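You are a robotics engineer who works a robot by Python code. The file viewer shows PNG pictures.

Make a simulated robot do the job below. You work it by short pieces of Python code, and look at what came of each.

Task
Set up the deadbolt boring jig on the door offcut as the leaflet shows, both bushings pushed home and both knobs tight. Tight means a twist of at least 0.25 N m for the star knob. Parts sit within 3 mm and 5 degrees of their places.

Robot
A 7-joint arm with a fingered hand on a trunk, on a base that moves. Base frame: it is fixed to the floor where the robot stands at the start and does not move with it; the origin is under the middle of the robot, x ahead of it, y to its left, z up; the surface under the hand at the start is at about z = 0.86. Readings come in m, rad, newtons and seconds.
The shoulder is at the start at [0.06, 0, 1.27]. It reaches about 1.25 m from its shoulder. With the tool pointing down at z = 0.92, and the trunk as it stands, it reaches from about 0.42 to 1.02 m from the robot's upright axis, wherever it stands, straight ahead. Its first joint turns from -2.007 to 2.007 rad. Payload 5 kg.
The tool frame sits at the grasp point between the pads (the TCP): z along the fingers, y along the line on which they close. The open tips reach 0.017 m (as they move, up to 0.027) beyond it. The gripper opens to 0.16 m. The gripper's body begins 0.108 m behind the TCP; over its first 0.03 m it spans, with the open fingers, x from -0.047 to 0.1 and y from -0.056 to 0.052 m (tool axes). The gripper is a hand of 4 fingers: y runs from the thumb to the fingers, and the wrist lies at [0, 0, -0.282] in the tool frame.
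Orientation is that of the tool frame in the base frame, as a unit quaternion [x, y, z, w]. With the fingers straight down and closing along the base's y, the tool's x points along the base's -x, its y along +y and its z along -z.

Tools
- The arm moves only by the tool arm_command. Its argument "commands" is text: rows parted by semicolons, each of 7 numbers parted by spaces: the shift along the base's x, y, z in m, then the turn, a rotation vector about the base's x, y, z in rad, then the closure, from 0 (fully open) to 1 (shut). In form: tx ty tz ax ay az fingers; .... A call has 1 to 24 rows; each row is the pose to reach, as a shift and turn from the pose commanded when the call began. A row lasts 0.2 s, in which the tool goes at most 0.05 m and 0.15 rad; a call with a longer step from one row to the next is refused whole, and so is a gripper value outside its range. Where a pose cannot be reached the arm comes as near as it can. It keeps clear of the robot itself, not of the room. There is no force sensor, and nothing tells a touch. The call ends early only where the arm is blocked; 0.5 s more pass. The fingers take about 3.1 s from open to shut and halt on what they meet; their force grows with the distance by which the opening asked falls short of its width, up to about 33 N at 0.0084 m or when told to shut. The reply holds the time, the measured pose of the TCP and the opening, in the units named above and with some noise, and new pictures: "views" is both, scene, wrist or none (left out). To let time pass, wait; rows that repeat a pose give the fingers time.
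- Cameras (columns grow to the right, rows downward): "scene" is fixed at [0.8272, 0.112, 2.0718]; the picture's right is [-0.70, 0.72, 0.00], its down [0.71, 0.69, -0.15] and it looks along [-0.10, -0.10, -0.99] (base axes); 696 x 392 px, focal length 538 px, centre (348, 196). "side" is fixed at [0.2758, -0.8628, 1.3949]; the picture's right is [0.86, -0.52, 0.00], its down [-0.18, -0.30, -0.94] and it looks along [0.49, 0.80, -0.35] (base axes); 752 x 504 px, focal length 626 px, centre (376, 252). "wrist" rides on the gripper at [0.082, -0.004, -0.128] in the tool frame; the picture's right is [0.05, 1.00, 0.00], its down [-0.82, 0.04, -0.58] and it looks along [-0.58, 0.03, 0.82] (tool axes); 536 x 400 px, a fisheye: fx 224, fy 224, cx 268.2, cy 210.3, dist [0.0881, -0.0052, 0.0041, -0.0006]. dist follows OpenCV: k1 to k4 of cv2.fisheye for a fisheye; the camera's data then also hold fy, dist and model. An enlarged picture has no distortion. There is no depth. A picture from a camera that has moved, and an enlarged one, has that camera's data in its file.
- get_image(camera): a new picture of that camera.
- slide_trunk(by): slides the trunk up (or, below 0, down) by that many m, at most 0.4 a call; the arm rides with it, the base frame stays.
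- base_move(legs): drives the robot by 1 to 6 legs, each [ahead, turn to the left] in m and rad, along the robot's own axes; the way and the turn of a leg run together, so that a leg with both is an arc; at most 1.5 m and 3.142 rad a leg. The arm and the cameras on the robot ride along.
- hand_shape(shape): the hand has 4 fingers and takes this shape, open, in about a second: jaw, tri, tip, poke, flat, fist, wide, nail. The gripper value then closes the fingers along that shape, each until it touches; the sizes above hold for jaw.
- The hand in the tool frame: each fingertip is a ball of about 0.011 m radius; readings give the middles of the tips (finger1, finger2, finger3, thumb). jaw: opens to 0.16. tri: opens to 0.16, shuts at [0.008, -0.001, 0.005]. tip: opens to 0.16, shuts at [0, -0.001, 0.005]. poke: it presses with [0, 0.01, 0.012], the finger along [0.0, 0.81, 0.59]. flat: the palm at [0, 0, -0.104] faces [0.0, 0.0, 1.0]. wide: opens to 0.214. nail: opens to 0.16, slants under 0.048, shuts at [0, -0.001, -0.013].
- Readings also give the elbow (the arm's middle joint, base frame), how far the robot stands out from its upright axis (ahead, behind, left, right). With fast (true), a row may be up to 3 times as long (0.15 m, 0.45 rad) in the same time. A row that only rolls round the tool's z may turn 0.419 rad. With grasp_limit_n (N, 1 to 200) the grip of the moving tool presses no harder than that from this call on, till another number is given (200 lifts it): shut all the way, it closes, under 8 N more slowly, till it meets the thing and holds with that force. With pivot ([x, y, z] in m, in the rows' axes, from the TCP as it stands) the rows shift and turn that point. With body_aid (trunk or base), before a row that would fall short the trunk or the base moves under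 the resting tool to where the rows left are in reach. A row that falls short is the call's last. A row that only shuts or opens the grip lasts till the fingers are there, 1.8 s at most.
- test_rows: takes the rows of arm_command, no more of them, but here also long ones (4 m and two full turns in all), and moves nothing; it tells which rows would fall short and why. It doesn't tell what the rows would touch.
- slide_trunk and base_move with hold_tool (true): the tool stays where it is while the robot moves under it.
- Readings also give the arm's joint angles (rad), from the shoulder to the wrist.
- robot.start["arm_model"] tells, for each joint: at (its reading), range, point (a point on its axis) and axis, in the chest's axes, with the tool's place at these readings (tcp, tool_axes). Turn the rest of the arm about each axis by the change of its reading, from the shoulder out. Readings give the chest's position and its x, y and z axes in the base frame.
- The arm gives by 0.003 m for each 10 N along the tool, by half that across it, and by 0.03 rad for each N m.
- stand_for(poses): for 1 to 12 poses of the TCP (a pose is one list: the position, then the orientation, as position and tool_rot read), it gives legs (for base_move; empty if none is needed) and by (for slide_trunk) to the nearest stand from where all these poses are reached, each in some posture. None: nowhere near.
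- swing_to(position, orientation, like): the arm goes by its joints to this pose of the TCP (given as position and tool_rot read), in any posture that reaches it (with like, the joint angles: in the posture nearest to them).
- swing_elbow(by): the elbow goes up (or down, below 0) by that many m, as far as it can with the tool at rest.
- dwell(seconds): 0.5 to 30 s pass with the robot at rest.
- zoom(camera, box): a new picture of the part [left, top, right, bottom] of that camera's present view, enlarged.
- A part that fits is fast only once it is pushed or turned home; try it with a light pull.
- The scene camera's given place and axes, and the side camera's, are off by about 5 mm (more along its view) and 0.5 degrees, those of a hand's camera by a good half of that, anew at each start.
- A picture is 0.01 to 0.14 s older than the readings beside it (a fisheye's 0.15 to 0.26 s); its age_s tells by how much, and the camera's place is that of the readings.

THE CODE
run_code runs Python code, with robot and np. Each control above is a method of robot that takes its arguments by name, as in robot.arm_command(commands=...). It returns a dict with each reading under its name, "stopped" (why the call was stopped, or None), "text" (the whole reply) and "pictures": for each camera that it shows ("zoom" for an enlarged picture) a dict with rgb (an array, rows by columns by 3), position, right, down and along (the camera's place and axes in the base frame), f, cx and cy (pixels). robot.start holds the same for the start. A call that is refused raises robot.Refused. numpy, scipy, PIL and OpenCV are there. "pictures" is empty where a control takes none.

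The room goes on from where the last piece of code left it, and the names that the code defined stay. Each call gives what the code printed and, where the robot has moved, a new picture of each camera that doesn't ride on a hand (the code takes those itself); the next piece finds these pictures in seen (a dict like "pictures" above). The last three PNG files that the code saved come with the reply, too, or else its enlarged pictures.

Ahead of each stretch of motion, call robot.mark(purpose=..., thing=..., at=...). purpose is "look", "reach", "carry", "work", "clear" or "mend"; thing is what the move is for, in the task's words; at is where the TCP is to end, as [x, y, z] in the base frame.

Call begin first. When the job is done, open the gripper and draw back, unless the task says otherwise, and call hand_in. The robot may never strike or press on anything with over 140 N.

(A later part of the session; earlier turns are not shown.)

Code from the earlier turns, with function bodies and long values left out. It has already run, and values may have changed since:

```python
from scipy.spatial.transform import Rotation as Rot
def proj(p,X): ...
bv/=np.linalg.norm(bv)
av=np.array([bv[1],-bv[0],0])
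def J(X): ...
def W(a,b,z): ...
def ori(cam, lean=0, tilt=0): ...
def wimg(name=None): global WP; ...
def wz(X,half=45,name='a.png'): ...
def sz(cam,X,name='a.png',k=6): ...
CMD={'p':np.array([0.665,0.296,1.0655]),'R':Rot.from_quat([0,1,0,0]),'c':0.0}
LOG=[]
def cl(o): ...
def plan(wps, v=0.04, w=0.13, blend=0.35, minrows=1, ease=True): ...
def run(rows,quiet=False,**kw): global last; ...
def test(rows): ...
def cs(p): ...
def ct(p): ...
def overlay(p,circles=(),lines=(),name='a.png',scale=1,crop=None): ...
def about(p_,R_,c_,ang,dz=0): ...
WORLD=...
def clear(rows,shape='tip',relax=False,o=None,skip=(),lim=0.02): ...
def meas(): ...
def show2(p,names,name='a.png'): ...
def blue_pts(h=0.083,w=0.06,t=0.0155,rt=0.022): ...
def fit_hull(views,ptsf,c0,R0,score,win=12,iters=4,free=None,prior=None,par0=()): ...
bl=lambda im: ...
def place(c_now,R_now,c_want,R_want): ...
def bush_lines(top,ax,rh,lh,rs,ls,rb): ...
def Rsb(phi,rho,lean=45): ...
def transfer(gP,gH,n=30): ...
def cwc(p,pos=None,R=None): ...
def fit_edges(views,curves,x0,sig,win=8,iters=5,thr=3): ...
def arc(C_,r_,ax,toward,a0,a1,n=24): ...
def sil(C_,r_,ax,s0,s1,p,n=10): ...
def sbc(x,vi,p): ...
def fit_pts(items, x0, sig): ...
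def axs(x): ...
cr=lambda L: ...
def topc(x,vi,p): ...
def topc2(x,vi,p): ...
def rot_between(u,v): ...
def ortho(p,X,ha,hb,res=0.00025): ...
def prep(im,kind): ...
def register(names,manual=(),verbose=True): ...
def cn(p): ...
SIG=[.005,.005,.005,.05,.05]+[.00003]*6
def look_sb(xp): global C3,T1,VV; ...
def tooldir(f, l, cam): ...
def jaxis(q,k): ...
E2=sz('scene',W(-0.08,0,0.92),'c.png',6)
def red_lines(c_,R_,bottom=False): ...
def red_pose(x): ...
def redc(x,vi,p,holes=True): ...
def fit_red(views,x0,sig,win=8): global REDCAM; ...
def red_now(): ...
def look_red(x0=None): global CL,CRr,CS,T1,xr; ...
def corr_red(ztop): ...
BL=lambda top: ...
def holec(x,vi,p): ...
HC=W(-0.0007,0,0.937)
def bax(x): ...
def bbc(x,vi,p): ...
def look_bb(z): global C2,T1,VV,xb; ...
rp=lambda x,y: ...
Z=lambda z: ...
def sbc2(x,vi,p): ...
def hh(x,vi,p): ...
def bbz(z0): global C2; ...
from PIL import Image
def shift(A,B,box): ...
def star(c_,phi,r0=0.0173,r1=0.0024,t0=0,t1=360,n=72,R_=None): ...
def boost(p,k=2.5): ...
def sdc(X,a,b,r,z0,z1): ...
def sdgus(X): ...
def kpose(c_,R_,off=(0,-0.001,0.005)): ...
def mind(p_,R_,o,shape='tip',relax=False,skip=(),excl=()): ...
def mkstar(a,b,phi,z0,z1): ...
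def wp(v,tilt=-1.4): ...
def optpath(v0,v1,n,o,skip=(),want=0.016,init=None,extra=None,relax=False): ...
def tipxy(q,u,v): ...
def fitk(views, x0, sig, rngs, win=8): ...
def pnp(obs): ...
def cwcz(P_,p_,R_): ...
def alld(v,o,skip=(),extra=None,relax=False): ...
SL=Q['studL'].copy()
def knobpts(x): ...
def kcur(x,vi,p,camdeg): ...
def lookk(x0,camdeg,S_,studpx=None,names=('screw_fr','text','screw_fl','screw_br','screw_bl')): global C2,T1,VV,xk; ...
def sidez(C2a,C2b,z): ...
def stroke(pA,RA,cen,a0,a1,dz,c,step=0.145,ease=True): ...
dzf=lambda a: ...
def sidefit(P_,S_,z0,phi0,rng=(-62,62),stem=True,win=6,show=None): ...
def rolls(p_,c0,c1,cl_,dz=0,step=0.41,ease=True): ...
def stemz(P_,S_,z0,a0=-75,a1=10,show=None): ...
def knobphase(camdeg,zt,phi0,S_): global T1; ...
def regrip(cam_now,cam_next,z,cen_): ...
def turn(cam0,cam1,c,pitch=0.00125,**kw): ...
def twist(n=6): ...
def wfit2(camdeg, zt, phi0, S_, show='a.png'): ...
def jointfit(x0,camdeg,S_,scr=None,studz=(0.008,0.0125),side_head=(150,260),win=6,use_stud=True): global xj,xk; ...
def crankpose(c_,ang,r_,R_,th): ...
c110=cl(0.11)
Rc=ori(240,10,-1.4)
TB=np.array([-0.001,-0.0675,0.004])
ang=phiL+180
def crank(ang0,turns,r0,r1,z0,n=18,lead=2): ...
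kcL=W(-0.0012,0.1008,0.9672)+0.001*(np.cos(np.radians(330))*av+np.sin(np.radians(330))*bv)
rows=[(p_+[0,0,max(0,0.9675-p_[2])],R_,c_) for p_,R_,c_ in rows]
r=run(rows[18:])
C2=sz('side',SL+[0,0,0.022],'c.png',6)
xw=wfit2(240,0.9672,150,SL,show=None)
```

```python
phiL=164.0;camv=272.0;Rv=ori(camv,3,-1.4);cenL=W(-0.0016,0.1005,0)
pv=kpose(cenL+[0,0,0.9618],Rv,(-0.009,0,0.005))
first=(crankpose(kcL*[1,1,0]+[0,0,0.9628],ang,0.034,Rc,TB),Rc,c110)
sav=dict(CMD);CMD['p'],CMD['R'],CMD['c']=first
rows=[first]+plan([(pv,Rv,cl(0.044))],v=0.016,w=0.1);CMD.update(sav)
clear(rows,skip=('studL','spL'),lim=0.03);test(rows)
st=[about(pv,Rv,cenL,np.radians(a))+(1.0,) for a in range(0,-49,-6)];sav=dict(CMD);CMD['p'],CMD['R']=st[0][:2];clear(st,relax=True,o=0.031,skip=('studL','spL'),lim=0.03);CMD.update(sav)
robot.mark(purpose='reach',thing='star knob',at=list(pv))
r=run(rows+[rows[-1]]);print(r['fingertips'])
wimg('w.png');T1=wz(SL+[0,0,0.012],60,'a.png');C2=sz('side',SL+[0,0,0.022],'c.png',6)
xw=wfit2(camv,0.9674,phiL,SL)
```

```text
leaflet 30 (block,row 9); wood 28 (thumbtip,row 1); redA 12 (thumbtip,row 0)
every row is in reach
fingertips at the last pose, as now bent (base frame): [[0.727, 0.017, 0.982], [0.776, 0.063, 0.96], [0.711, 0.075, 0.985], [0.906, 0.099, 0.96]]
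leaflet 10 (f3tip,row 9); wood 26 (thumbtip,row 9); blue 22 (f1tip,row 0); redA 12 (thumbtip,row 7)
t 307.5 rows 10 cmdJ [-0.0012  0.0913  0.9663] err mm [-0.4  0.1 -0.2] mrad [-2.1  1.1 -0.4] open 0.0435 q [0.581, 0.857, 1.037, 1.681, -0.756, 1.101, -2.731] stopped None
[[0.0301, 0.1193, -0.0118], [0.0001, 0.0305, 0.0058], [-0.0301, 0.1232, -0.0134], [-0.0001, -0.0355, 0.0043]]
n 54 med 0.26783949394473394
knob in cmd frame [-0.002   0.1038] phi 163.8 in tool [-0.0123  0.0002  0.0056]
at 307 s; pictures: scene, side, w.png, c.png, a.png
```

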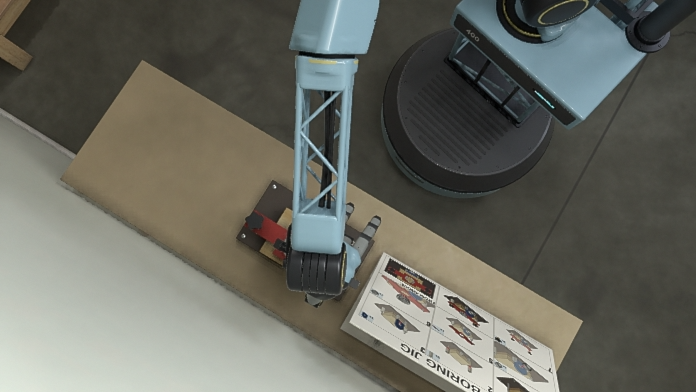

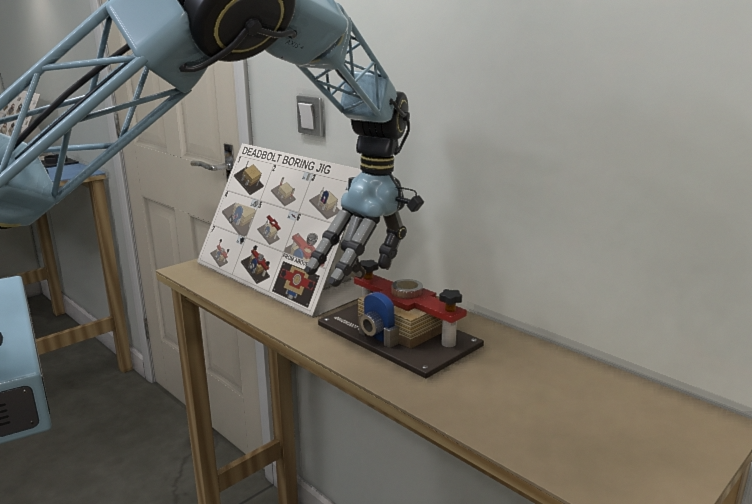

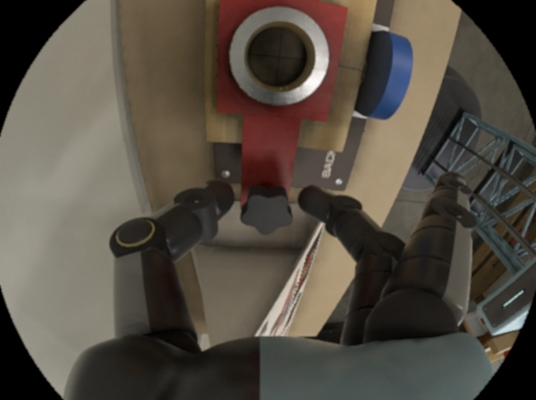

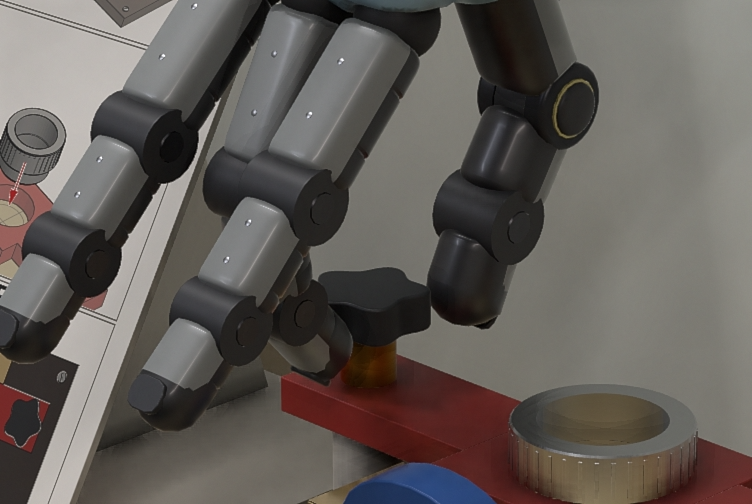

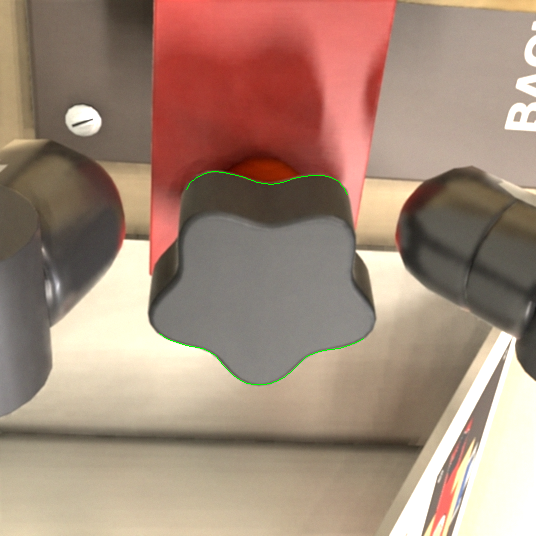

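```python
pv=pv+bv*0.0028-av*0.0003;cenL=W(-0.002,0.103,0)
robot.mark(purpose='work',thing='star knob',at=list(about(pv,Rv,cenL,np.radians(-42))[0]))
r=run([(pv,Rv,cl(0.04)),(pv,Rv,1.0)],grasp_limit_n=33);print(r['fingertips'])
xw=knobphase(camv,0.9674,phiL,SL);phi=np.degrees(xw[2]);twist(1)
a=0
for da in (16,8,8,8):
    rows=[about(pv,Rv,cenL,np.radians(a-s_))+(1.0,) for s_ in np.arange(8,da+1,8)];a-=da
    r=run(rows+[rows[-1]]);ph0=phi
    xw=knobphase(camv+a,0.9673,phi-da*0.7,SL);phi=np.degrees(xw[2]);tw=twist(1)
    tw2=(Rot.from_quat(r['tool_rot'])*CMD['R'].inv()).as_rotvec()[2]*1000
    print('cam',camv+a,'knob moved %.1f'%(ph0-phi),r['fingertips'])
    if (tw+tw2)/2>15 or ph0-phi<2: break
```

```text
t 309.2 rows 2 cmdJ [-0.0015  0.0941  0.9663] err mm [ 0.6 -0.1 -1.5] mrad [-3.7  2.3 -0.3] open 0.0302 q [0.576, 0.857, 1.035, 1.682, -0.756, 1.101, -2.728] stopped None
[[0.0296, 0.1117, -0.0048], [0.0001, 0.0232, 0.0044], [-0.0301, 0.1076, -0.0009], [0.0002, -0.0258, 0.0033]]
n 54 med 0.2644316006115671
knob in cmd frame [-0.002   0.1044] phi 164.1 in tool [-0.0101  0.0001  0.0055]
twist mrad [-0.8] mean -0.8
t 310.0 rows 3 cmdJ [-0.0039  0.0943  0.9663] err mm [ 2.3 -1.3 -1.7] mrad [-3.  -0.1  2.1] open 0.0299 q [0.56, 0.815, 0.981, 1.698, -0.702, 1.049, -2.489] stopped None
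n 54 med 0.2895784857401533
knob in cmd frame [-0.0018  0.1047] phi 149.3 in tool [-0.0104  0.0003  0.0056]
twist mrad [4.2] mean 4.2
cam 256.0 knob moved 14.8 [[0.0297, 0.0983, 0.0032], [0.0001, 0.0232, 0.0044], [-0.0297, 0.1085, -0.0018], [-0.0002, -0.025, 0.003]]
t 310.5 rows 2 cmdJ [-0.0051  0.0946  0.9663] err mm [ 1.4 -0.6 -1.7] mrad [1.5 3.4 4.4] open 0.0301 q [0.55, 0.794, 0.953, 1.709, -0.674, 1.023, -2.368] stopped None
n 54 med 0.2738861411396539
knob in cmd frame [-0.0015  0.1045] phi 141.8 in tool [-0.0103  0.0002  0.0056]
twist mrad [2.1] mean 2.1
cam 248.0 knob moved 7.5 [[0.0302, 0.0937, 0.0045], [0.0001, 0.0232, 0.0044], [-0.0297, 0.1085, -0.0018], [-0.0005, -0.0263, 0.0024]]
t 311.1 rows 2 cmdJ [-0.0063  0.0951  0.9663] err mm [ 0.3 -0.8 -1.5] mrad [0.1 1.6 6.1] open 0.0299 q [0.538, 0.771, 0.923, 1.719, -0.648, 0.997, -2.246] stopped None
n 54 med 0.2850244998736882
knob in cmd frame [-0.0012  0.1046] phi 134.1 in tool [-0.0104  0.0002  0.0056]
twist mrad [6.2] mean 6.2
cam 240.0 knob moved 7.7 [[0.0302, 0.0937, 0.0045], [0.0001, 0.0232, 0.0044], [-0.0297, 0.1085, -0.0018], [-0.0005, -0.0263, 0.0024]]
t 311.6 rows 2 cmdJ [-0.0073  0.0958  0.9663] err mm [ 1.4 -0.4 -1.6] mrad [ 2.7 -2.2  7.4] open 0.0298 q [0.524, 0.75, 0.894, 1.731, -0.623, 0.969, -2.124] stopped None
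n 54 med 0.2925868736123793
knob in cmd frame [-0.0008  0.1042] phi 126.5 in tool [-0.0104 -0.0002  0.0056]
twist mrad [5.6] mean 5.6
cam 232.0 knob moved 7.5 [[0.0302, 0.0937, 0.0045], [0.0001, 0.0232, 0.0044], [-0.0297, 0.1085, -0.0018], [-0.0005, -0.0263, 0.0024]]
at 312 s; pictures: scene, side, a.png
```

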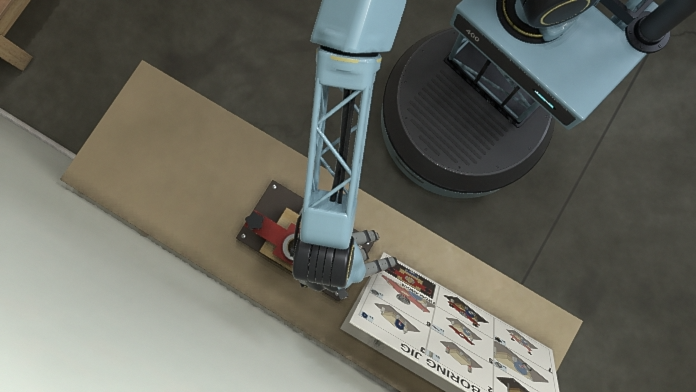

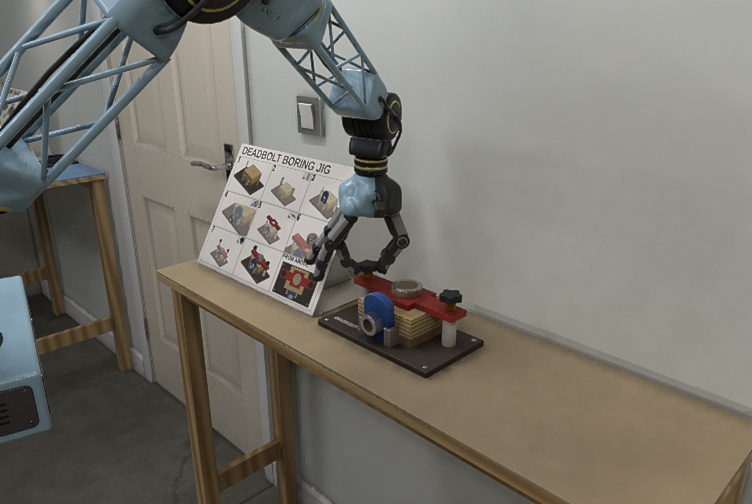

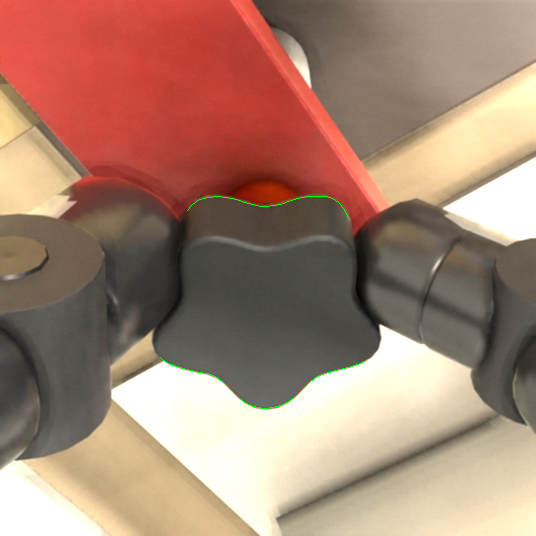

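```python
camv=270.5;Rv=ori(camv,8,-1.4);cenL=W(-0.002,0.1025,0)
pv=kpose(cenL+[0,0,0.9618],Rv,(0.0065,0,0.005))
st=[about(pv,Rv,cenL,np.radians(a))+(1.0,) for a in range(0,-37,-6)];sav=dict(CMD);CMD['p'],CMD['R']=st[0][:2]
for k in (4,5,6,7): clear(st[:k],relax=True,o=0.031,skip=('studL','spL'),lim=0.03)
CMD.update(sav)
robot.mark(purpose='reach',thing='star knob',at=list(pv))
r=run([(CMD['p'],CMD['R'],cl(0.048))]);twist(1)
rows=plan([(pv,Rv,cl(0.048))],w=0.13);clear(rows,skip=('studL','spL'),lim=0.03)
r=run(rows+[rows[-1]])
xw=knobphase(camv,0.9673,126.5,SL);phi=np.degrees(xw[2]);twist(1)
```

```text
leaflet 22 (block,row 4); redA 14 (thumbtip,row 0)
leaflet 22 (block,row 5); redA 14 (thumbtip,row 0)
leaflet 22 (block,row 5); redA 14 (thumbtip,row 6)
leaflet 17 (f3tip,row 7); redA 14 (thumbtip,row 7)
t 313.3 rows 1 cmdJ [-0.0073  0.0958  0.9663] err mm [-0.2  0.3 -0.3] mrad [-0.6  3.   0.4] open 0.0486 q [0.524, 0.749, 0.894, 1.733, -0.62, 0.969, -2.119] stopped None
twist mrad [2.1] mean 2.1
leaflet 23 (block,row 3); wood 25 (thumbtip,row 0); redA 12 (thumbtip,row 0)
t 315.1 rows 8 cmdJ [-0.0019  0.1082  0.9677] err mm [ 0.1 -0.2 -0.9] mrad [-2.4 -1.9  2.1] open 0.0488 q [0.614, 0.887, 1.08, 1.686, -0.71, 1.08, -2.731] stopped None
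n 53 med 0.5254083714569641
knob in cmd frame [-0.0004  0.1031] phi 129.4 in tool [ 0.006  -0.0016  0.0055]
twist mrad [2.9] mean 2.9
at 315 s; pictures: scene, side, a.png
```

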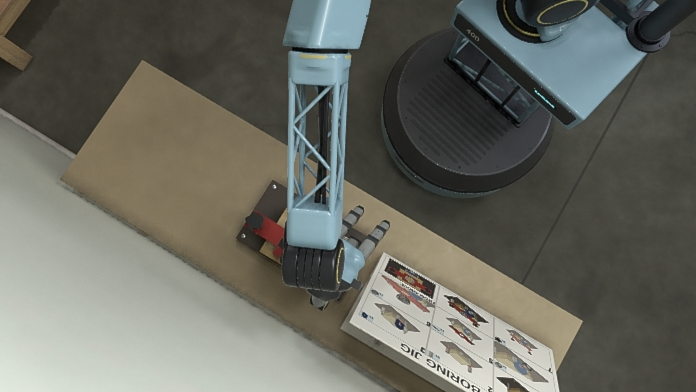

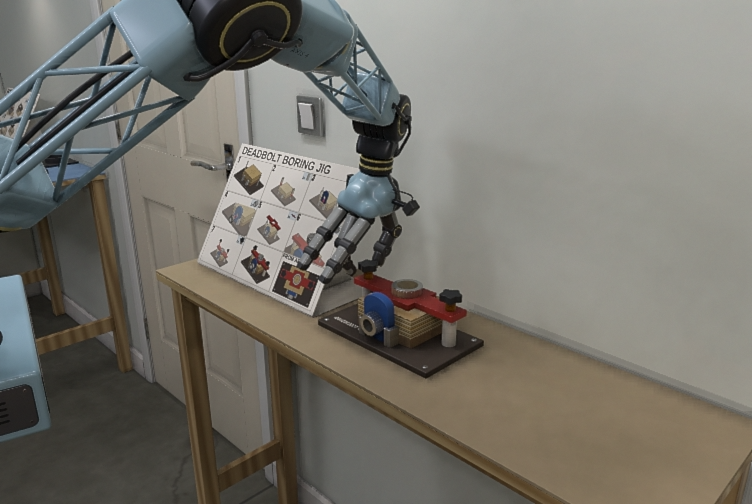

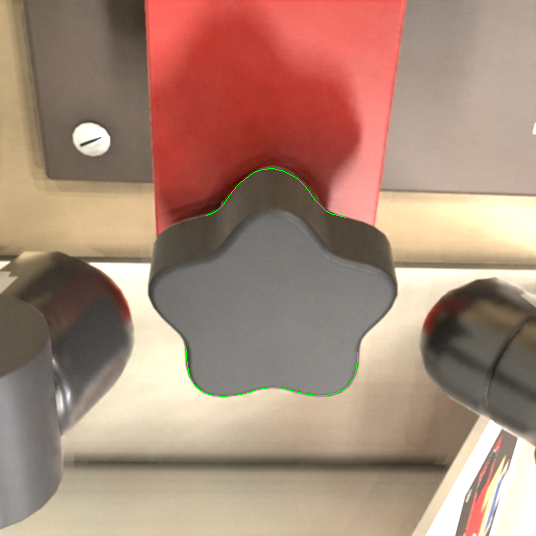

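```python
camv=273.0;Rv=ori(camv,8,-1.4);cenL=W(-0.0007,0.1029,0)
pv=kpose(cenL+[0,0,0.9615],Rv,(0.0065,0,0.005))
robot.mark(purpose='work',thing='star knob',at=list(about(pv,Rv,cenL,np.radians(-36))[0]))
r=run([(pv,Rv,cl(0.042)),(pv,Rv,1.0)],grasp_limit_n=33);print(r['fingertips'])
xw=knobphase(camv,0.9673,phi,SL);phi=np.degrees(xw[2]);twist(1)
a=0
for da in (16,8,8,8):
    rows=[about(pv,Rv,cenL,np.radians(a-s_))+(1.0,) for s_ in np.arange(8,da+1,8)];a-=da
    r=run(rows+[rows[-1]]);ph0=phi
    xw=knobphase(camv+a,0.9672,phi-da*0.7,SL);phi=np.degrees(xw[2]);tw=twist(1)
    tw2=(Rot.from_quat(r['tool_rot'])*CMD['R'].inv()).as_rotvec()[2]*1000
    print('cam',camv+a,'knob moved %.1f'%(ph0-phi),r['fingertips'])
    if (tw+tw2)/2>16 or ph0-phi<2: break
```

```text
t 317.2 rows 2 cmdJ [-0.0009  0.1086  0.9674] err mm [ 0.5  1.7 -1.8] mrad [-0.4  0.1 -4.2] open 0.029 q [0.611, 0.895, 1.084, 1.679, -0.717, 1.091, -2.763] stopped None
[[0.0303, 0.1076, -0.002], [0.0003, 0.0223, 0.0054], [-0.0302, 0.107, -0.0023], [0.0007, -0.0234, 0.0026]]
n 50 med 0.7818177144873826
knob in cmd frame [-0.0021  0.1033] phi 127.5 in tool [0.0061 0.0014 0.0053]
twist mrad [-3.8] mean -3.8
t 318.0 rows 3 cmdJ [0.0007 0.1085 0.9674] err mm [-1.1  2.1 -2.7] mrad [ 3.6  1.3 12. ] open 0.0287 q [0.599, 0.852, 1.033, 1.7, -0.67, 1.019, -2.534] stopped None
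n 50 med 0.5397202442604778
knob in cmd frame [-0.0019  0.1032] phi 115.9 in tool [0.0065 0.0012 0.0053]
twist mrad [11.8] mean 11.8
cam 257.0 knob moved 11.6 [[0.0296, 0.0945, 0.0035], [0.0003, 0.0223, 0.0054], [-0.0296, 0.0941, 0.0039], [0.0007, -0.0234, 0.0026]]
t 318.6 rows 2 cmdJ [0.0015 0.1082 0.9674] err mm [ 1.3  2.3 -1.6] mrad [ 0.5 -2.1 16.7] open 0.0287 q [0.588, 0.826, 1.004, 1.714, -0.651, 0.981, -2.414] stopped None
n 50 med 0.49494625511031454
knob in cmd frame [-0.0012  0.1023] phi 112.8 in tool [0.0073 0.0003 0.0052]
twist mrad [17.9] mean 17.9
cam 249.0 knob moved 3.1 [[0.0301, 0.0947, 0.0047], [0.0003, 0.0223, 0.0054], [-0.0296, 0.0941, 0.0039], [0.0007, -0.0234, 0.0026]]
at 319 s; pictures: scene, side, a.png
```

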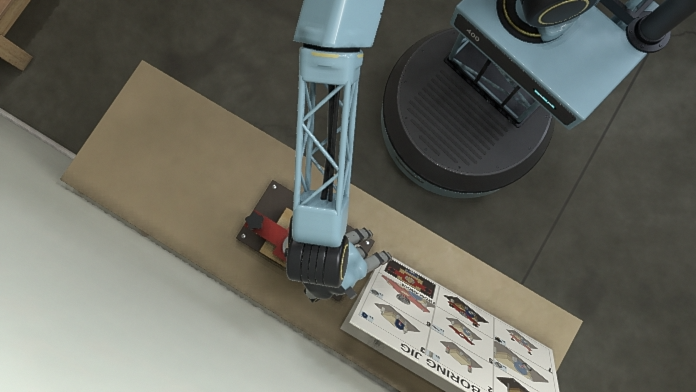

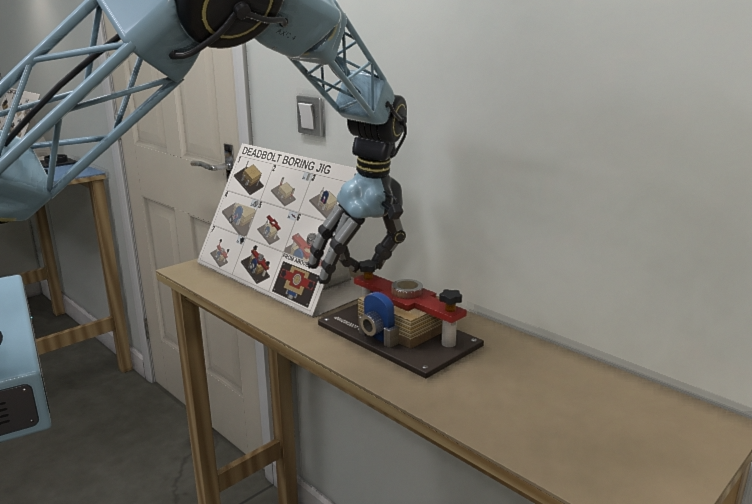

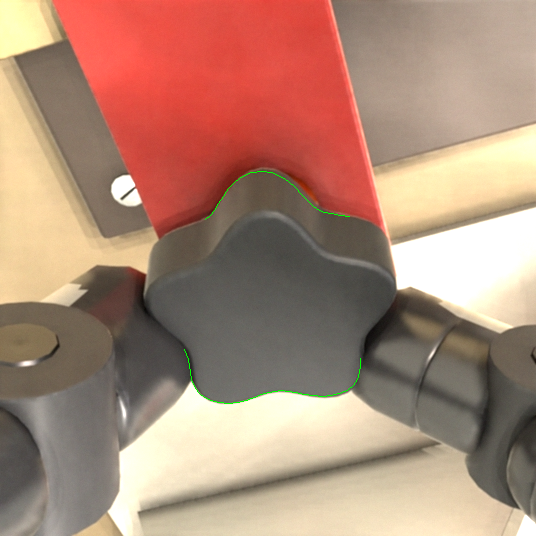

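```python
C2=sz('side',SL+[0,0,0.022],'c.png',6);xs0=sidefit(C2,SL,0.9672,np.radians(phi),rng=(-40,40))
robot.mark(purpose='clear',thing='star knob',at=list(CMD['p']))
r=run([(CMD['p'],CMD['R'],cl(0.048))]);twist(1);ph0=phi
xw=knobphase(249,0.9672,phi,SL);phi=np.degrees(xw[2]);print('knob moved %.1f'%(ph0-phi))
C2=sz('side',SL+[0,0,0.022],'c.png',6);xs=sidefit(C2,SL,0.9672,np.radians(phi),rng=(-40,40),show='b.png')
wimg('w.png')
```

```text
n 60 med 0.24334243942216066
top z 0.9674 phi 112.7 lat -0.20 mm
t 320.2 rows 1 cmdJ [0.0015 0.1082 0.9674] err mm [ 1.6 -1.2 -0.6] mrad [ 3.4 -0.9 -3.2] open 0.049 q [0.59, 0.82, 1.0, 1.716, -0.646, 0.977, -2.4] stopped None
twist mrad [-1.4] mean -1.4
n 54 med 0.4628003110055356
knob in cmd frame [-0.001   0.1036] phi 114.3 in tool [0.006  0.0005 0.0054]
knob moved -1.5
n 60 med 0.24019305752019054
top z 0.9675 phi 113.8 lat 0.05 mm
at 320 s; pictures: scene, side, c.png, b.png, w.png
```

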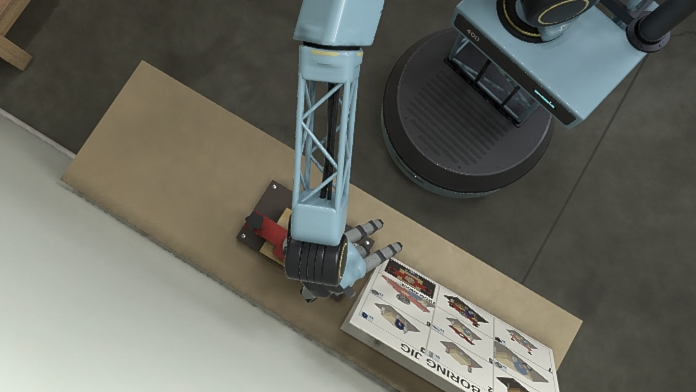

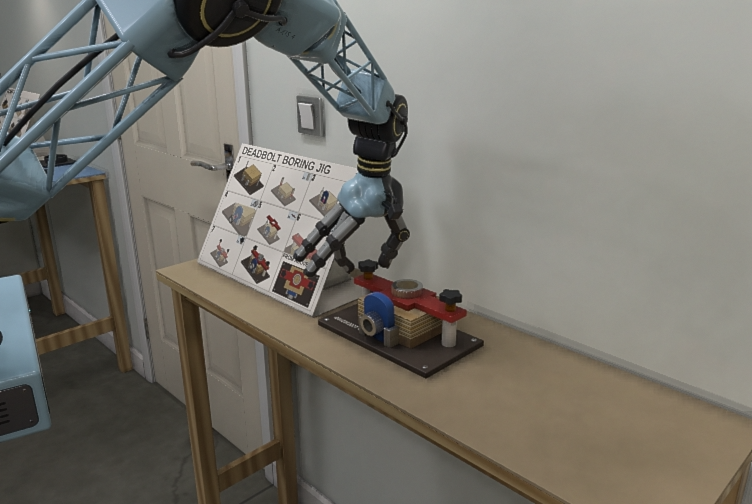

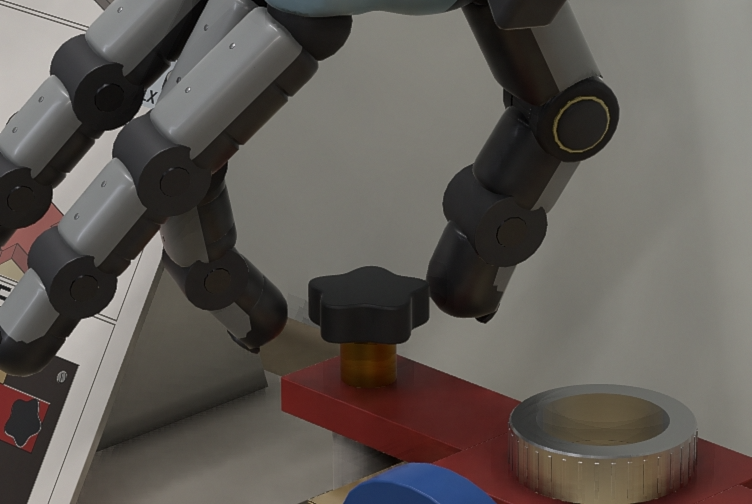

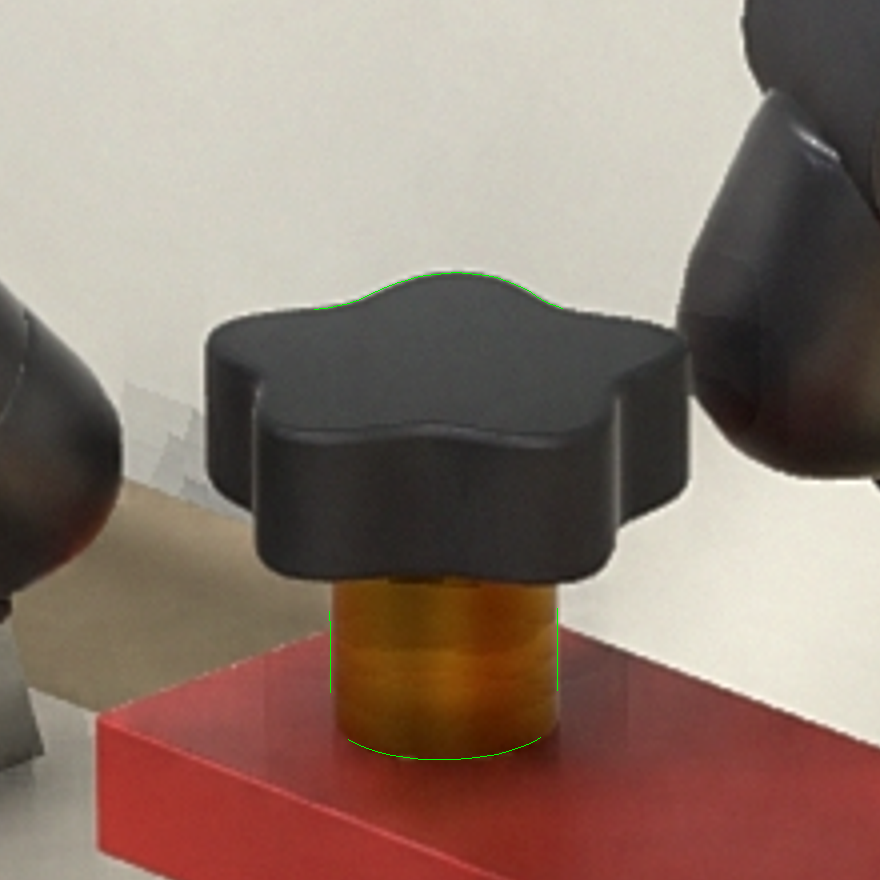

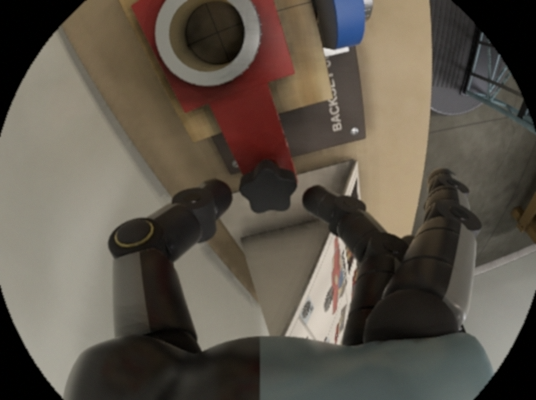

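```python
for i in list(range(38,46))+list(range(47,71)):
    p_,R_,r=LOG[i];print(i,r['t'],'cmd',J(p_),'err',np.round((np.array(r['position'])-p_)*1000,1),'rot',np.round((Rot.from_quat(r['tool_rot'])*R_.inv()).as_rotvec()*1000,1),'open',r['opening'])
```

```text
38 108.2 cmd [ 0.0779 -0.2448  0.9078] err [-1.   0.1  0.4] rot [-2.  -0.2 -2.1] open 0.0854
39 113.2 cmd [ 0.0839 -0.2436  0.8772] err [1.9 0.2 0.4] rot [ 1.4 -0.9  1.2] open 0.0878
40 114.8 cmd [ 0.0839 -0.2436  0.8932] err [ 0.7  0.5 -0.8] rot [5.  3.6 1.2] open 0.0875
41 116.6 cmd [ 0.05  -0.23   0.975] err [-0.6  0.2  0.1] rot [-0.7 -0.1  0.1] open 0.0875
42 121.9 cmd [ 0.0006 -0.0729  0.9776] err [ 1.3 -0.9  0.4] rot [2.3 0.5 2.3] open 0.0874
43 123.2 cmd [-0.0027 -0.0721  0.9724] err [ 0.6  0.4 -1.4] rot [0.3 2.1 3.9] open 0.0874
44 124.5 cmd [-0.0025 -0.0726  0.9614] err [ 1.9 -0.7  0.6] rot [0.1 4.1 3.9] open 0.0874
45 125.8 cmd [-0.0028 -0.0726  0.9419] err [-0.  -0.3  1. ] rot [0.3 2.1 3.9] open 0.0873
47 131.3 cmd [-0.0353 -0.2238  0.9175] err [ 0.6 -0.9  0.3] rot [0.5 2.8 0.7] open 0.074
48 135.3 cmd [-0.0353 -0.2238  0.8905] err [ 0.8 -2.7 -0.3] rot [-1.1  1.7  0.7] open 0.0496
49 138.9 cmd [-0.0002  0.0005  0.9722] err [-2.2  1.  -0.1] rot [ 1.9 -0.5  1.2] open 0.0498
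50 140.2 cmd [0.0013 0.0003 0.9587] err [ 0.  -0.8  0.6] rot [ 2.1 -2.5 -0.8] open 0.0497
51 141.5 cmd [0.0003 0.0009 0.9497] err [-0.3 -0.5  5.9] rot [-1.  -5.8 -0.7] open 0.0498
52 142.6 cmd [0.0003 0.0009 0.9597] err [-0.3  0.6  0.4] rot [ 2.1 -2.5  1.2] open 0.0497
53 143.9 cmd [0.0003 0.0009 0.9807] err [ 1.3  0.7 -0.8] rot [ 2.1 -2.5  1.2] open 0.0497
54 148.8 cmd [-0.001  0.     0.976] err [-0.2  1.1  0.1] rot [ 2.1 -2.5  1.2] open 0.0193
55 150.9 cmd [-0.001   0.      0.9585] err [ 0.7 -0.2 10.1] rot [-9.5  0.7 -2.6] open 0.0224
56 155.9 cmd [0.0001 0.0011 0.9613] err [-0.7  0.6 -0.9] rot [ 2.6 -0.6 -0.7] open 0.0495
57 159.5 cmd [0.0001 0.0011 0.962 ] err [ 1.5 -1.7  0.1] rot [ 1.2  1.9 -0.7] open 0.0489
58 160.0 cmd [-0.0003  0.0018  0.959 ] err [ 1.1 -0.7  1.3] rot [-1.2  0.5 -0.7] open 0.0489
59 160.5 cmd [-0.0003  0.0018  0.9568] err [ 1.8 -0.9 -0.2] rot [-1.2  0.5 -0.7] open 0.0489
60 161.2 cmd [-0.0003  0.0018  0.955 ] err [1.4 0.7 1.2] rot [ 2.6 -0.6 -0.7] open 0.0489
61 162.3 cmd [-0.0003  0.0018  0.945 ] err [ 0.3 -0.3 10.2] rot [-0.4 -3.9 -0.7] open 0.0491
62 163.4 cmd [-0.0003  0.0018  0.9562] err [ 0.9 -1.   1. ] rot [ 0.7 -0.1 -0.7] open 0.049
63 164.1 cmd [-0.0003  0.0018  0.9577] err [-0.2 -1.7  1.3] rot [ 0.7 -0.1 -0.7] open 0.049
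64 170.4 cmd [-0.0016  0.0005  0.976 ] err [ 0.3 -1.4  0.6] rot [ 0.7 -0.1 -0.7] open 0.0282
65 172.7 cmd [0.0005 0.0026 0.952 ] err [ 0.7 -1.  15.7] rot [-21.1   4.   -5. ] open 0.0266
66 174.0 cmd [0.0005 0.0026 0.9475] err [ 0.9 -0.1 22.6] rot [-25.4   3.2  -2.5] open 0.0248
67 176.7 cmd [-0.001   0.0011  0.9568] err [-0.7  1.7  1.1] rot [ 1.2  1.9 -0.7] open 0.0652
68 178.2 cmd [-0.001   0.0011  0.9568] err [-0.6  1.7  1.3] rot [ 3.2  1.3 -0.7] open 0.0509
69 179.7 cmd [-0.001   0.0011  0.9598] err [0.3 0.5 1.3] rot [ 3.2  1.3 -0.7] open 0.0504
70 182.3 cmd [-0.001   0.0011  0.976 ] err [ 2.4  2.1 -0.1] rot [ 3.2  1.3 -0.7] open 0.0613
at 320 s; pictures: none, as the robot has not moved
```

```python
C2=sz('side',HC+[0,0,0.012],'c.png',6)
xb=fit_edges([cs(C2)],lambda x,vi,p:bbc(x,1,p)[:6],np.array([0,0,0.9528,0,0]),[.003,.003,.00002,.0005,.0005],win=8)
xr=fit_red([cs(C2)],np.array([0,0,0.937,0,0,0.]),[.003,.003,.00002,.0005,.0005,.02],win=8)
print(xb[:2]*1000,xr[:2]*1000,xr[5],'lateral',((xb[0]-xr[0])-(xb[1]-xr[1]))/2**.5*1000)
bbz(0.9528)
A1=wz(HC+[0,0,0.012],70,'a.png');A2=sz('side',W(-0.078,0,0.915),'b.png',6)
```

```text
n 53 med 0.3028588275222764
n 87 med 0.26938099397926657
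[ 0.5013 -0.3727] [0.7542 0.631 ] -0.005354820007396322 lateral 0.5309028395350223
n 54 med 0.2539038829287164
n 86 med 0.26590687719421774
cmd z 0.9674  bushing top 0.9532  offset 14.2 mm  plate top 0.9374 [ 0.     -0.0008 -0.0062 -0.0027] [-0.0032  0.0181 -0.0065]
at 320 s; pictures: c.png, a.png, b.png
```

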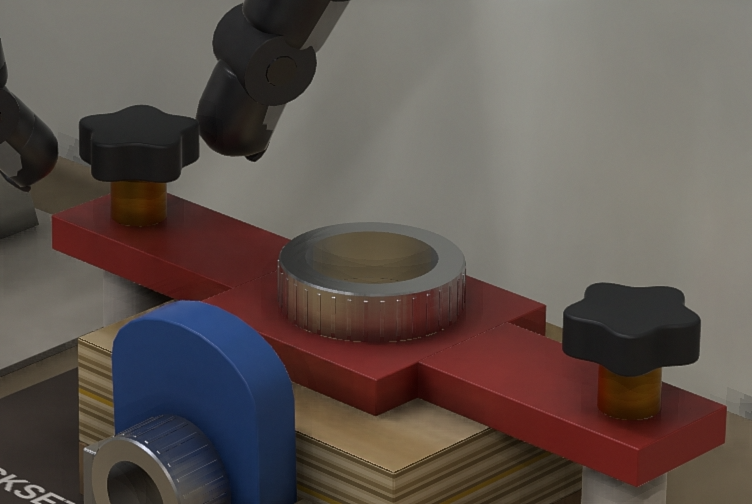

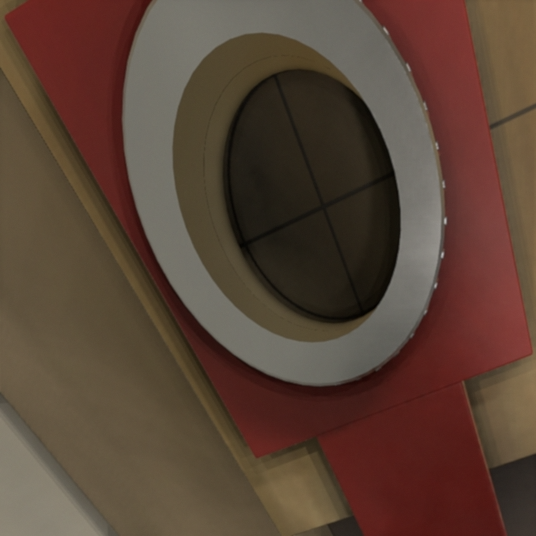

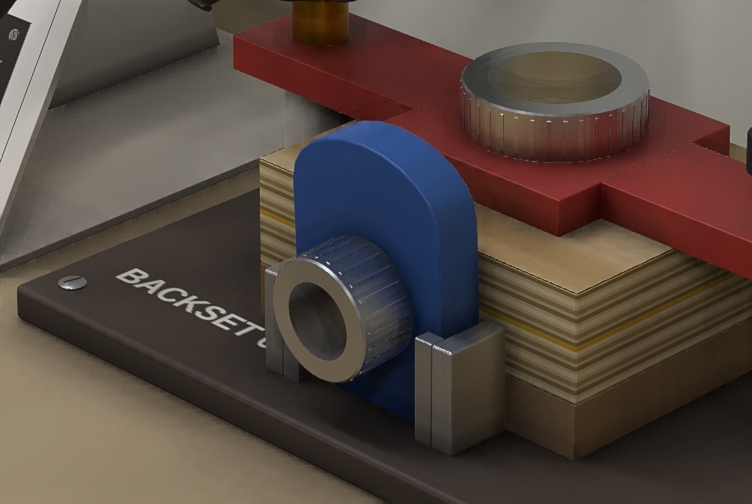

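```python
names=[k for k,v in globals().items() if isinstance(v,dict) and 'rgb' in v and k not in('p','q','P_','p_','Kp')]
from PIL import ImageDraw
Wd=8;th=Image.new('RGB',(Wd*190,((len(names)+Wd-1)//Wd)*140))
for i,k in enumerate(names):
    im=Image.fromarray(globals()[k]['rgb']).resize((188,138));ImageDraw.Draw(im).text((3,3),k,fill='yellow');th.paste(im,((i%Wd)*190,(i//Wd)*140))
th.save('d.png')
```

```text
at 320 s; pictures: d.png
```

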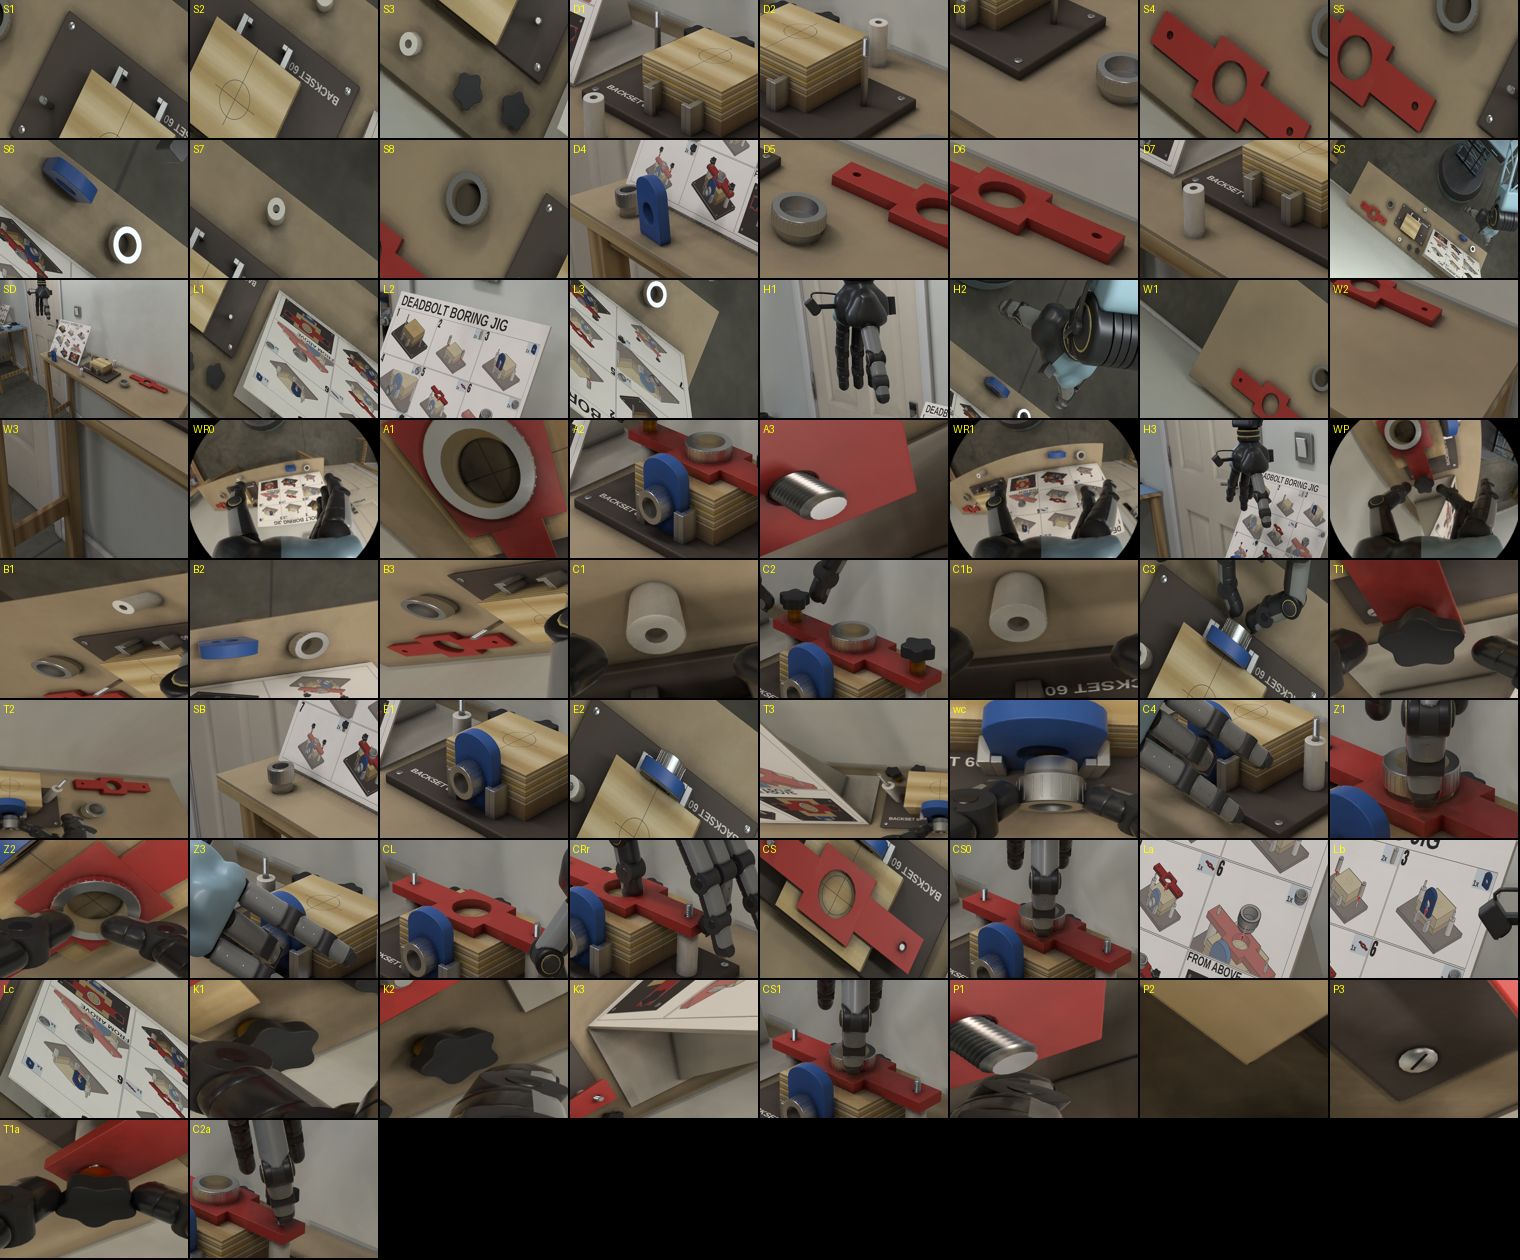

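```python
im=Image.fromarray(E2['rgb']);u,v=proj(ct(E2),W(-0.08,0,0.92))[0];im.crop((int(u-130),int(v-110),int(u+130),int(v+110))).resize((1040,880),Image.LANCZOS).save('a.png')
print(SIG)
VV=[cs(A2),ct(E2)]
def cur(x,vi,p):
    top,ax=axs(x);tw=p['position']-top
    if vi==0: return [arc(top,0.0119,ax,tw,-180,170,36),arc(top,0.0182,ax,tw,-180,170,48)]+sil(top,0.0189,ax,0.004,0.016,p,6)
    return [arc(top+ax*0.0005,0.0187,ax,tw,-60,60)]+sil(top,0.0189,ax,0.004,0.014,p,6)
xsb=fit_edges(VV,cur,np.array([-0.096,0,0.9065,0,0.05]),[.003,.002,.002,.05,.08],win=8);print(xsb,np.degrees(xsb[3:]))
top,ax=axs(xsb)
overlay(boost(VV[0],1.6),lines=[(L,'lime') for L in cur(xsb,0,VV[0])]+[(arc(top+ax*0.02,0.0187,ax,VV[0]['position']-top,-90,90),'red')],name='b.png',scale=4,crop=(250,110,520,420))
```

```text
[0.005, 0.005, 0.005, 0.05, 0.05, 3e-05, 3e-05, 3e-05, 3e-05, 3e-05, 3e-05]
n 128 med 0.2591183101939041
[-0.0977  0.0003  0.9066  0.0056  0.0366] [0.3198 2.0954]
at 320 s; pictures: a.png, b.png
```

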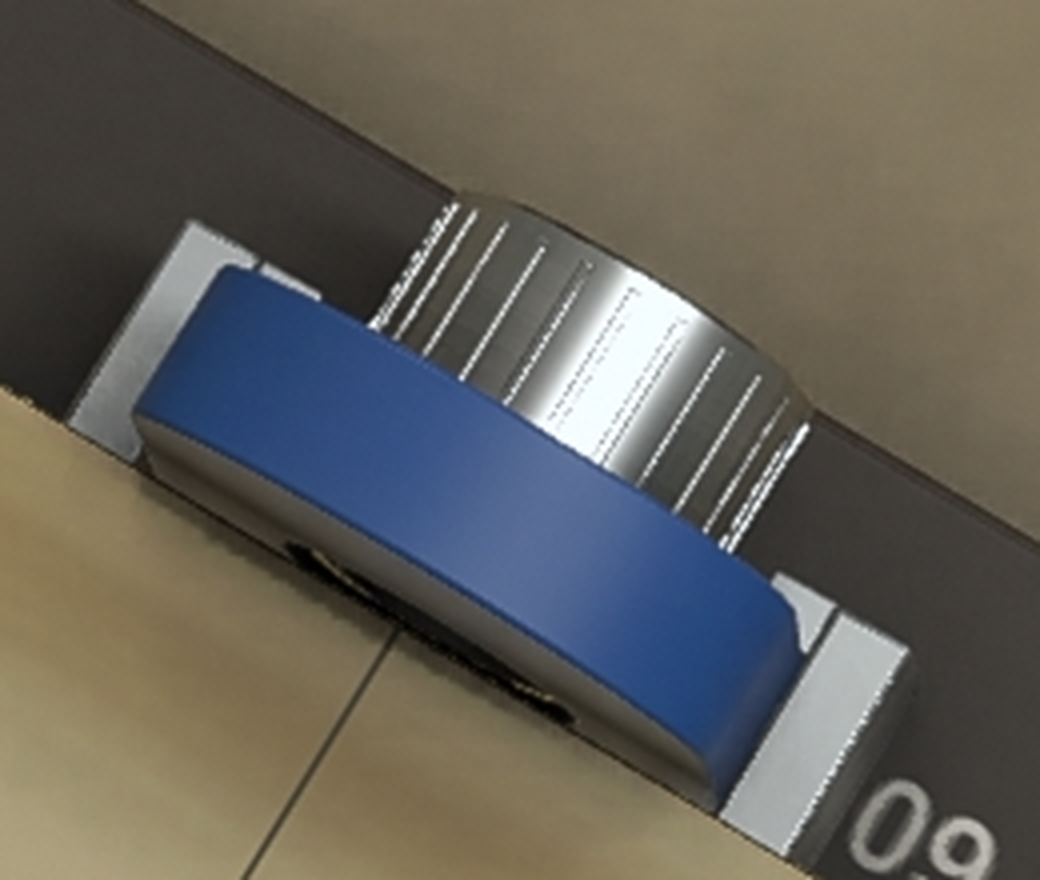

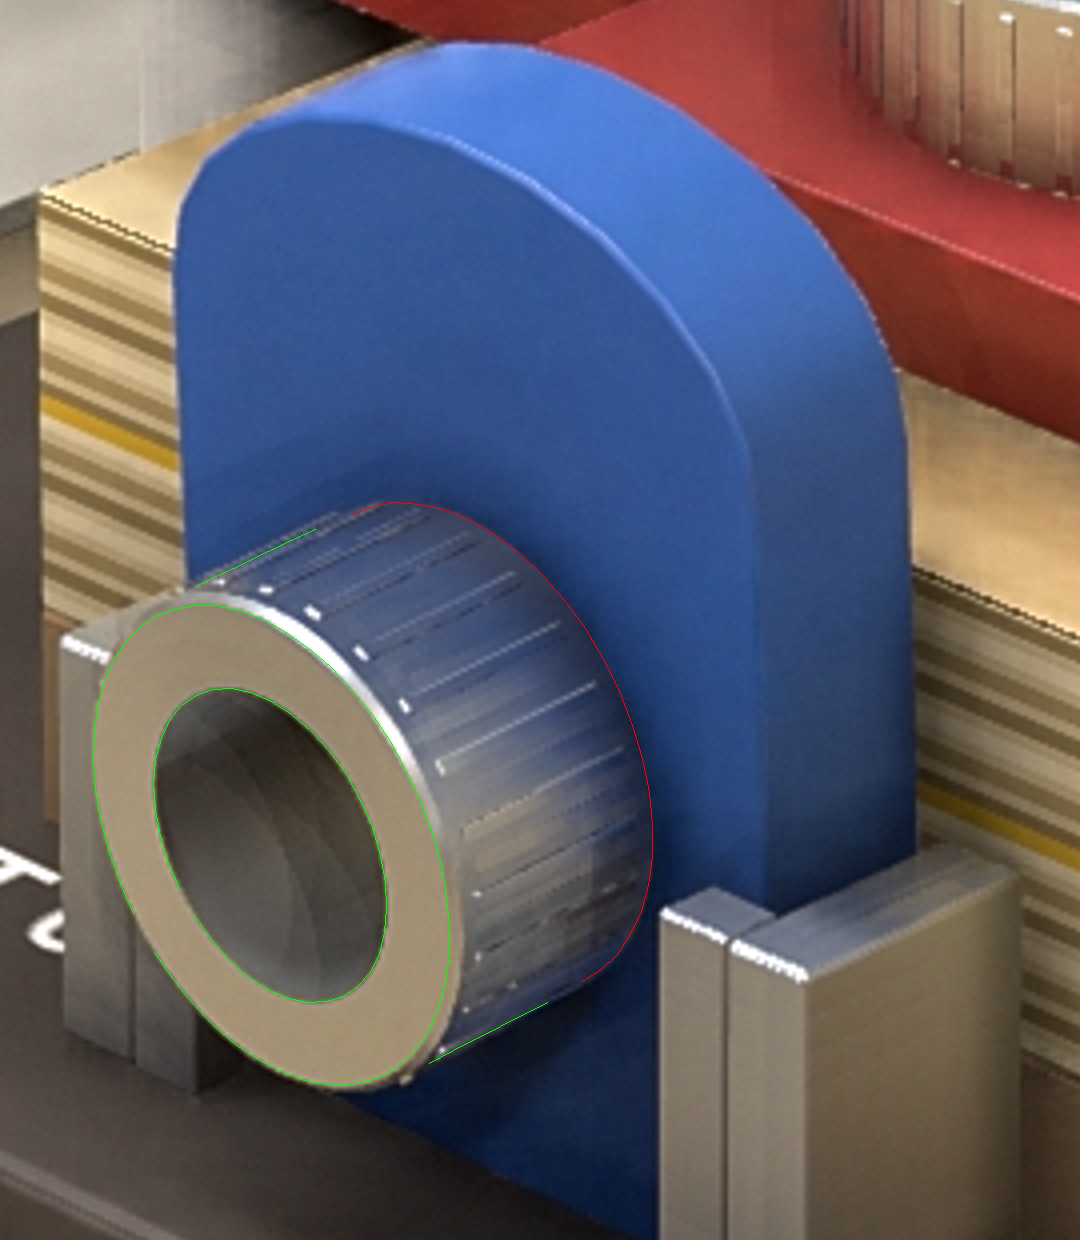

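```python
WORLD['knobL']=lambda X:sdc(X,0,0.1,0.02,0.937,0.9675)
p0=CMD['p'].copy();pe=W(-0.17,-0.03,1.12)
wps=[(p0+[0,0,0.032]-bv*0.004,CMD['R'],cl(0.055)),(W(-0.05,0.06,1.05),ori(238,5),cl(0.1)),(pe,ori(215,0),0.0)]
rows=plan(wps,v=0.04,w=0.12);print(len(rows));clear(rows,lim=0.03);test(rows)
robot.mark(purpose='clear',thing='deadbolt boring jig',at=list(pe))
r=run(rows+[rows[-1]],grasp_limit_n=200)
wimg('w.png');F1=sz('side',W(-0.01,0,0.925),'a.png',4);F2=sz('scene',W(-0.02,0,0.93),'b.png',3.2)
```

```text
12
leaflet 21 (block,row 0); studL 22 (thumbtip,row 0); redA 17 (f2tip,row 0); knobL 3 (thumbtip,row 0)
every row is in reach
fingertips at the last pose, as now bent (base frame): [[0.591, -0.018, 1.133], [0.677, -0.054, 1.113], [0.63, 0.028, 1.133], [0.73, -0.102, 1.115]]
t 323.3 rows 13 cmdJ [-0.17 -0.03  1.12] err mm [ 1.6 -1.1  1.6] mrad [-2.6  1.   2.8] open 0.1116 q [1.056, 0.333, 1.093, 1.932, -0.34, 1.077, -2.239] stopped None
at 324 s; pictures: scene, side, w.png, a.png, b.png
```

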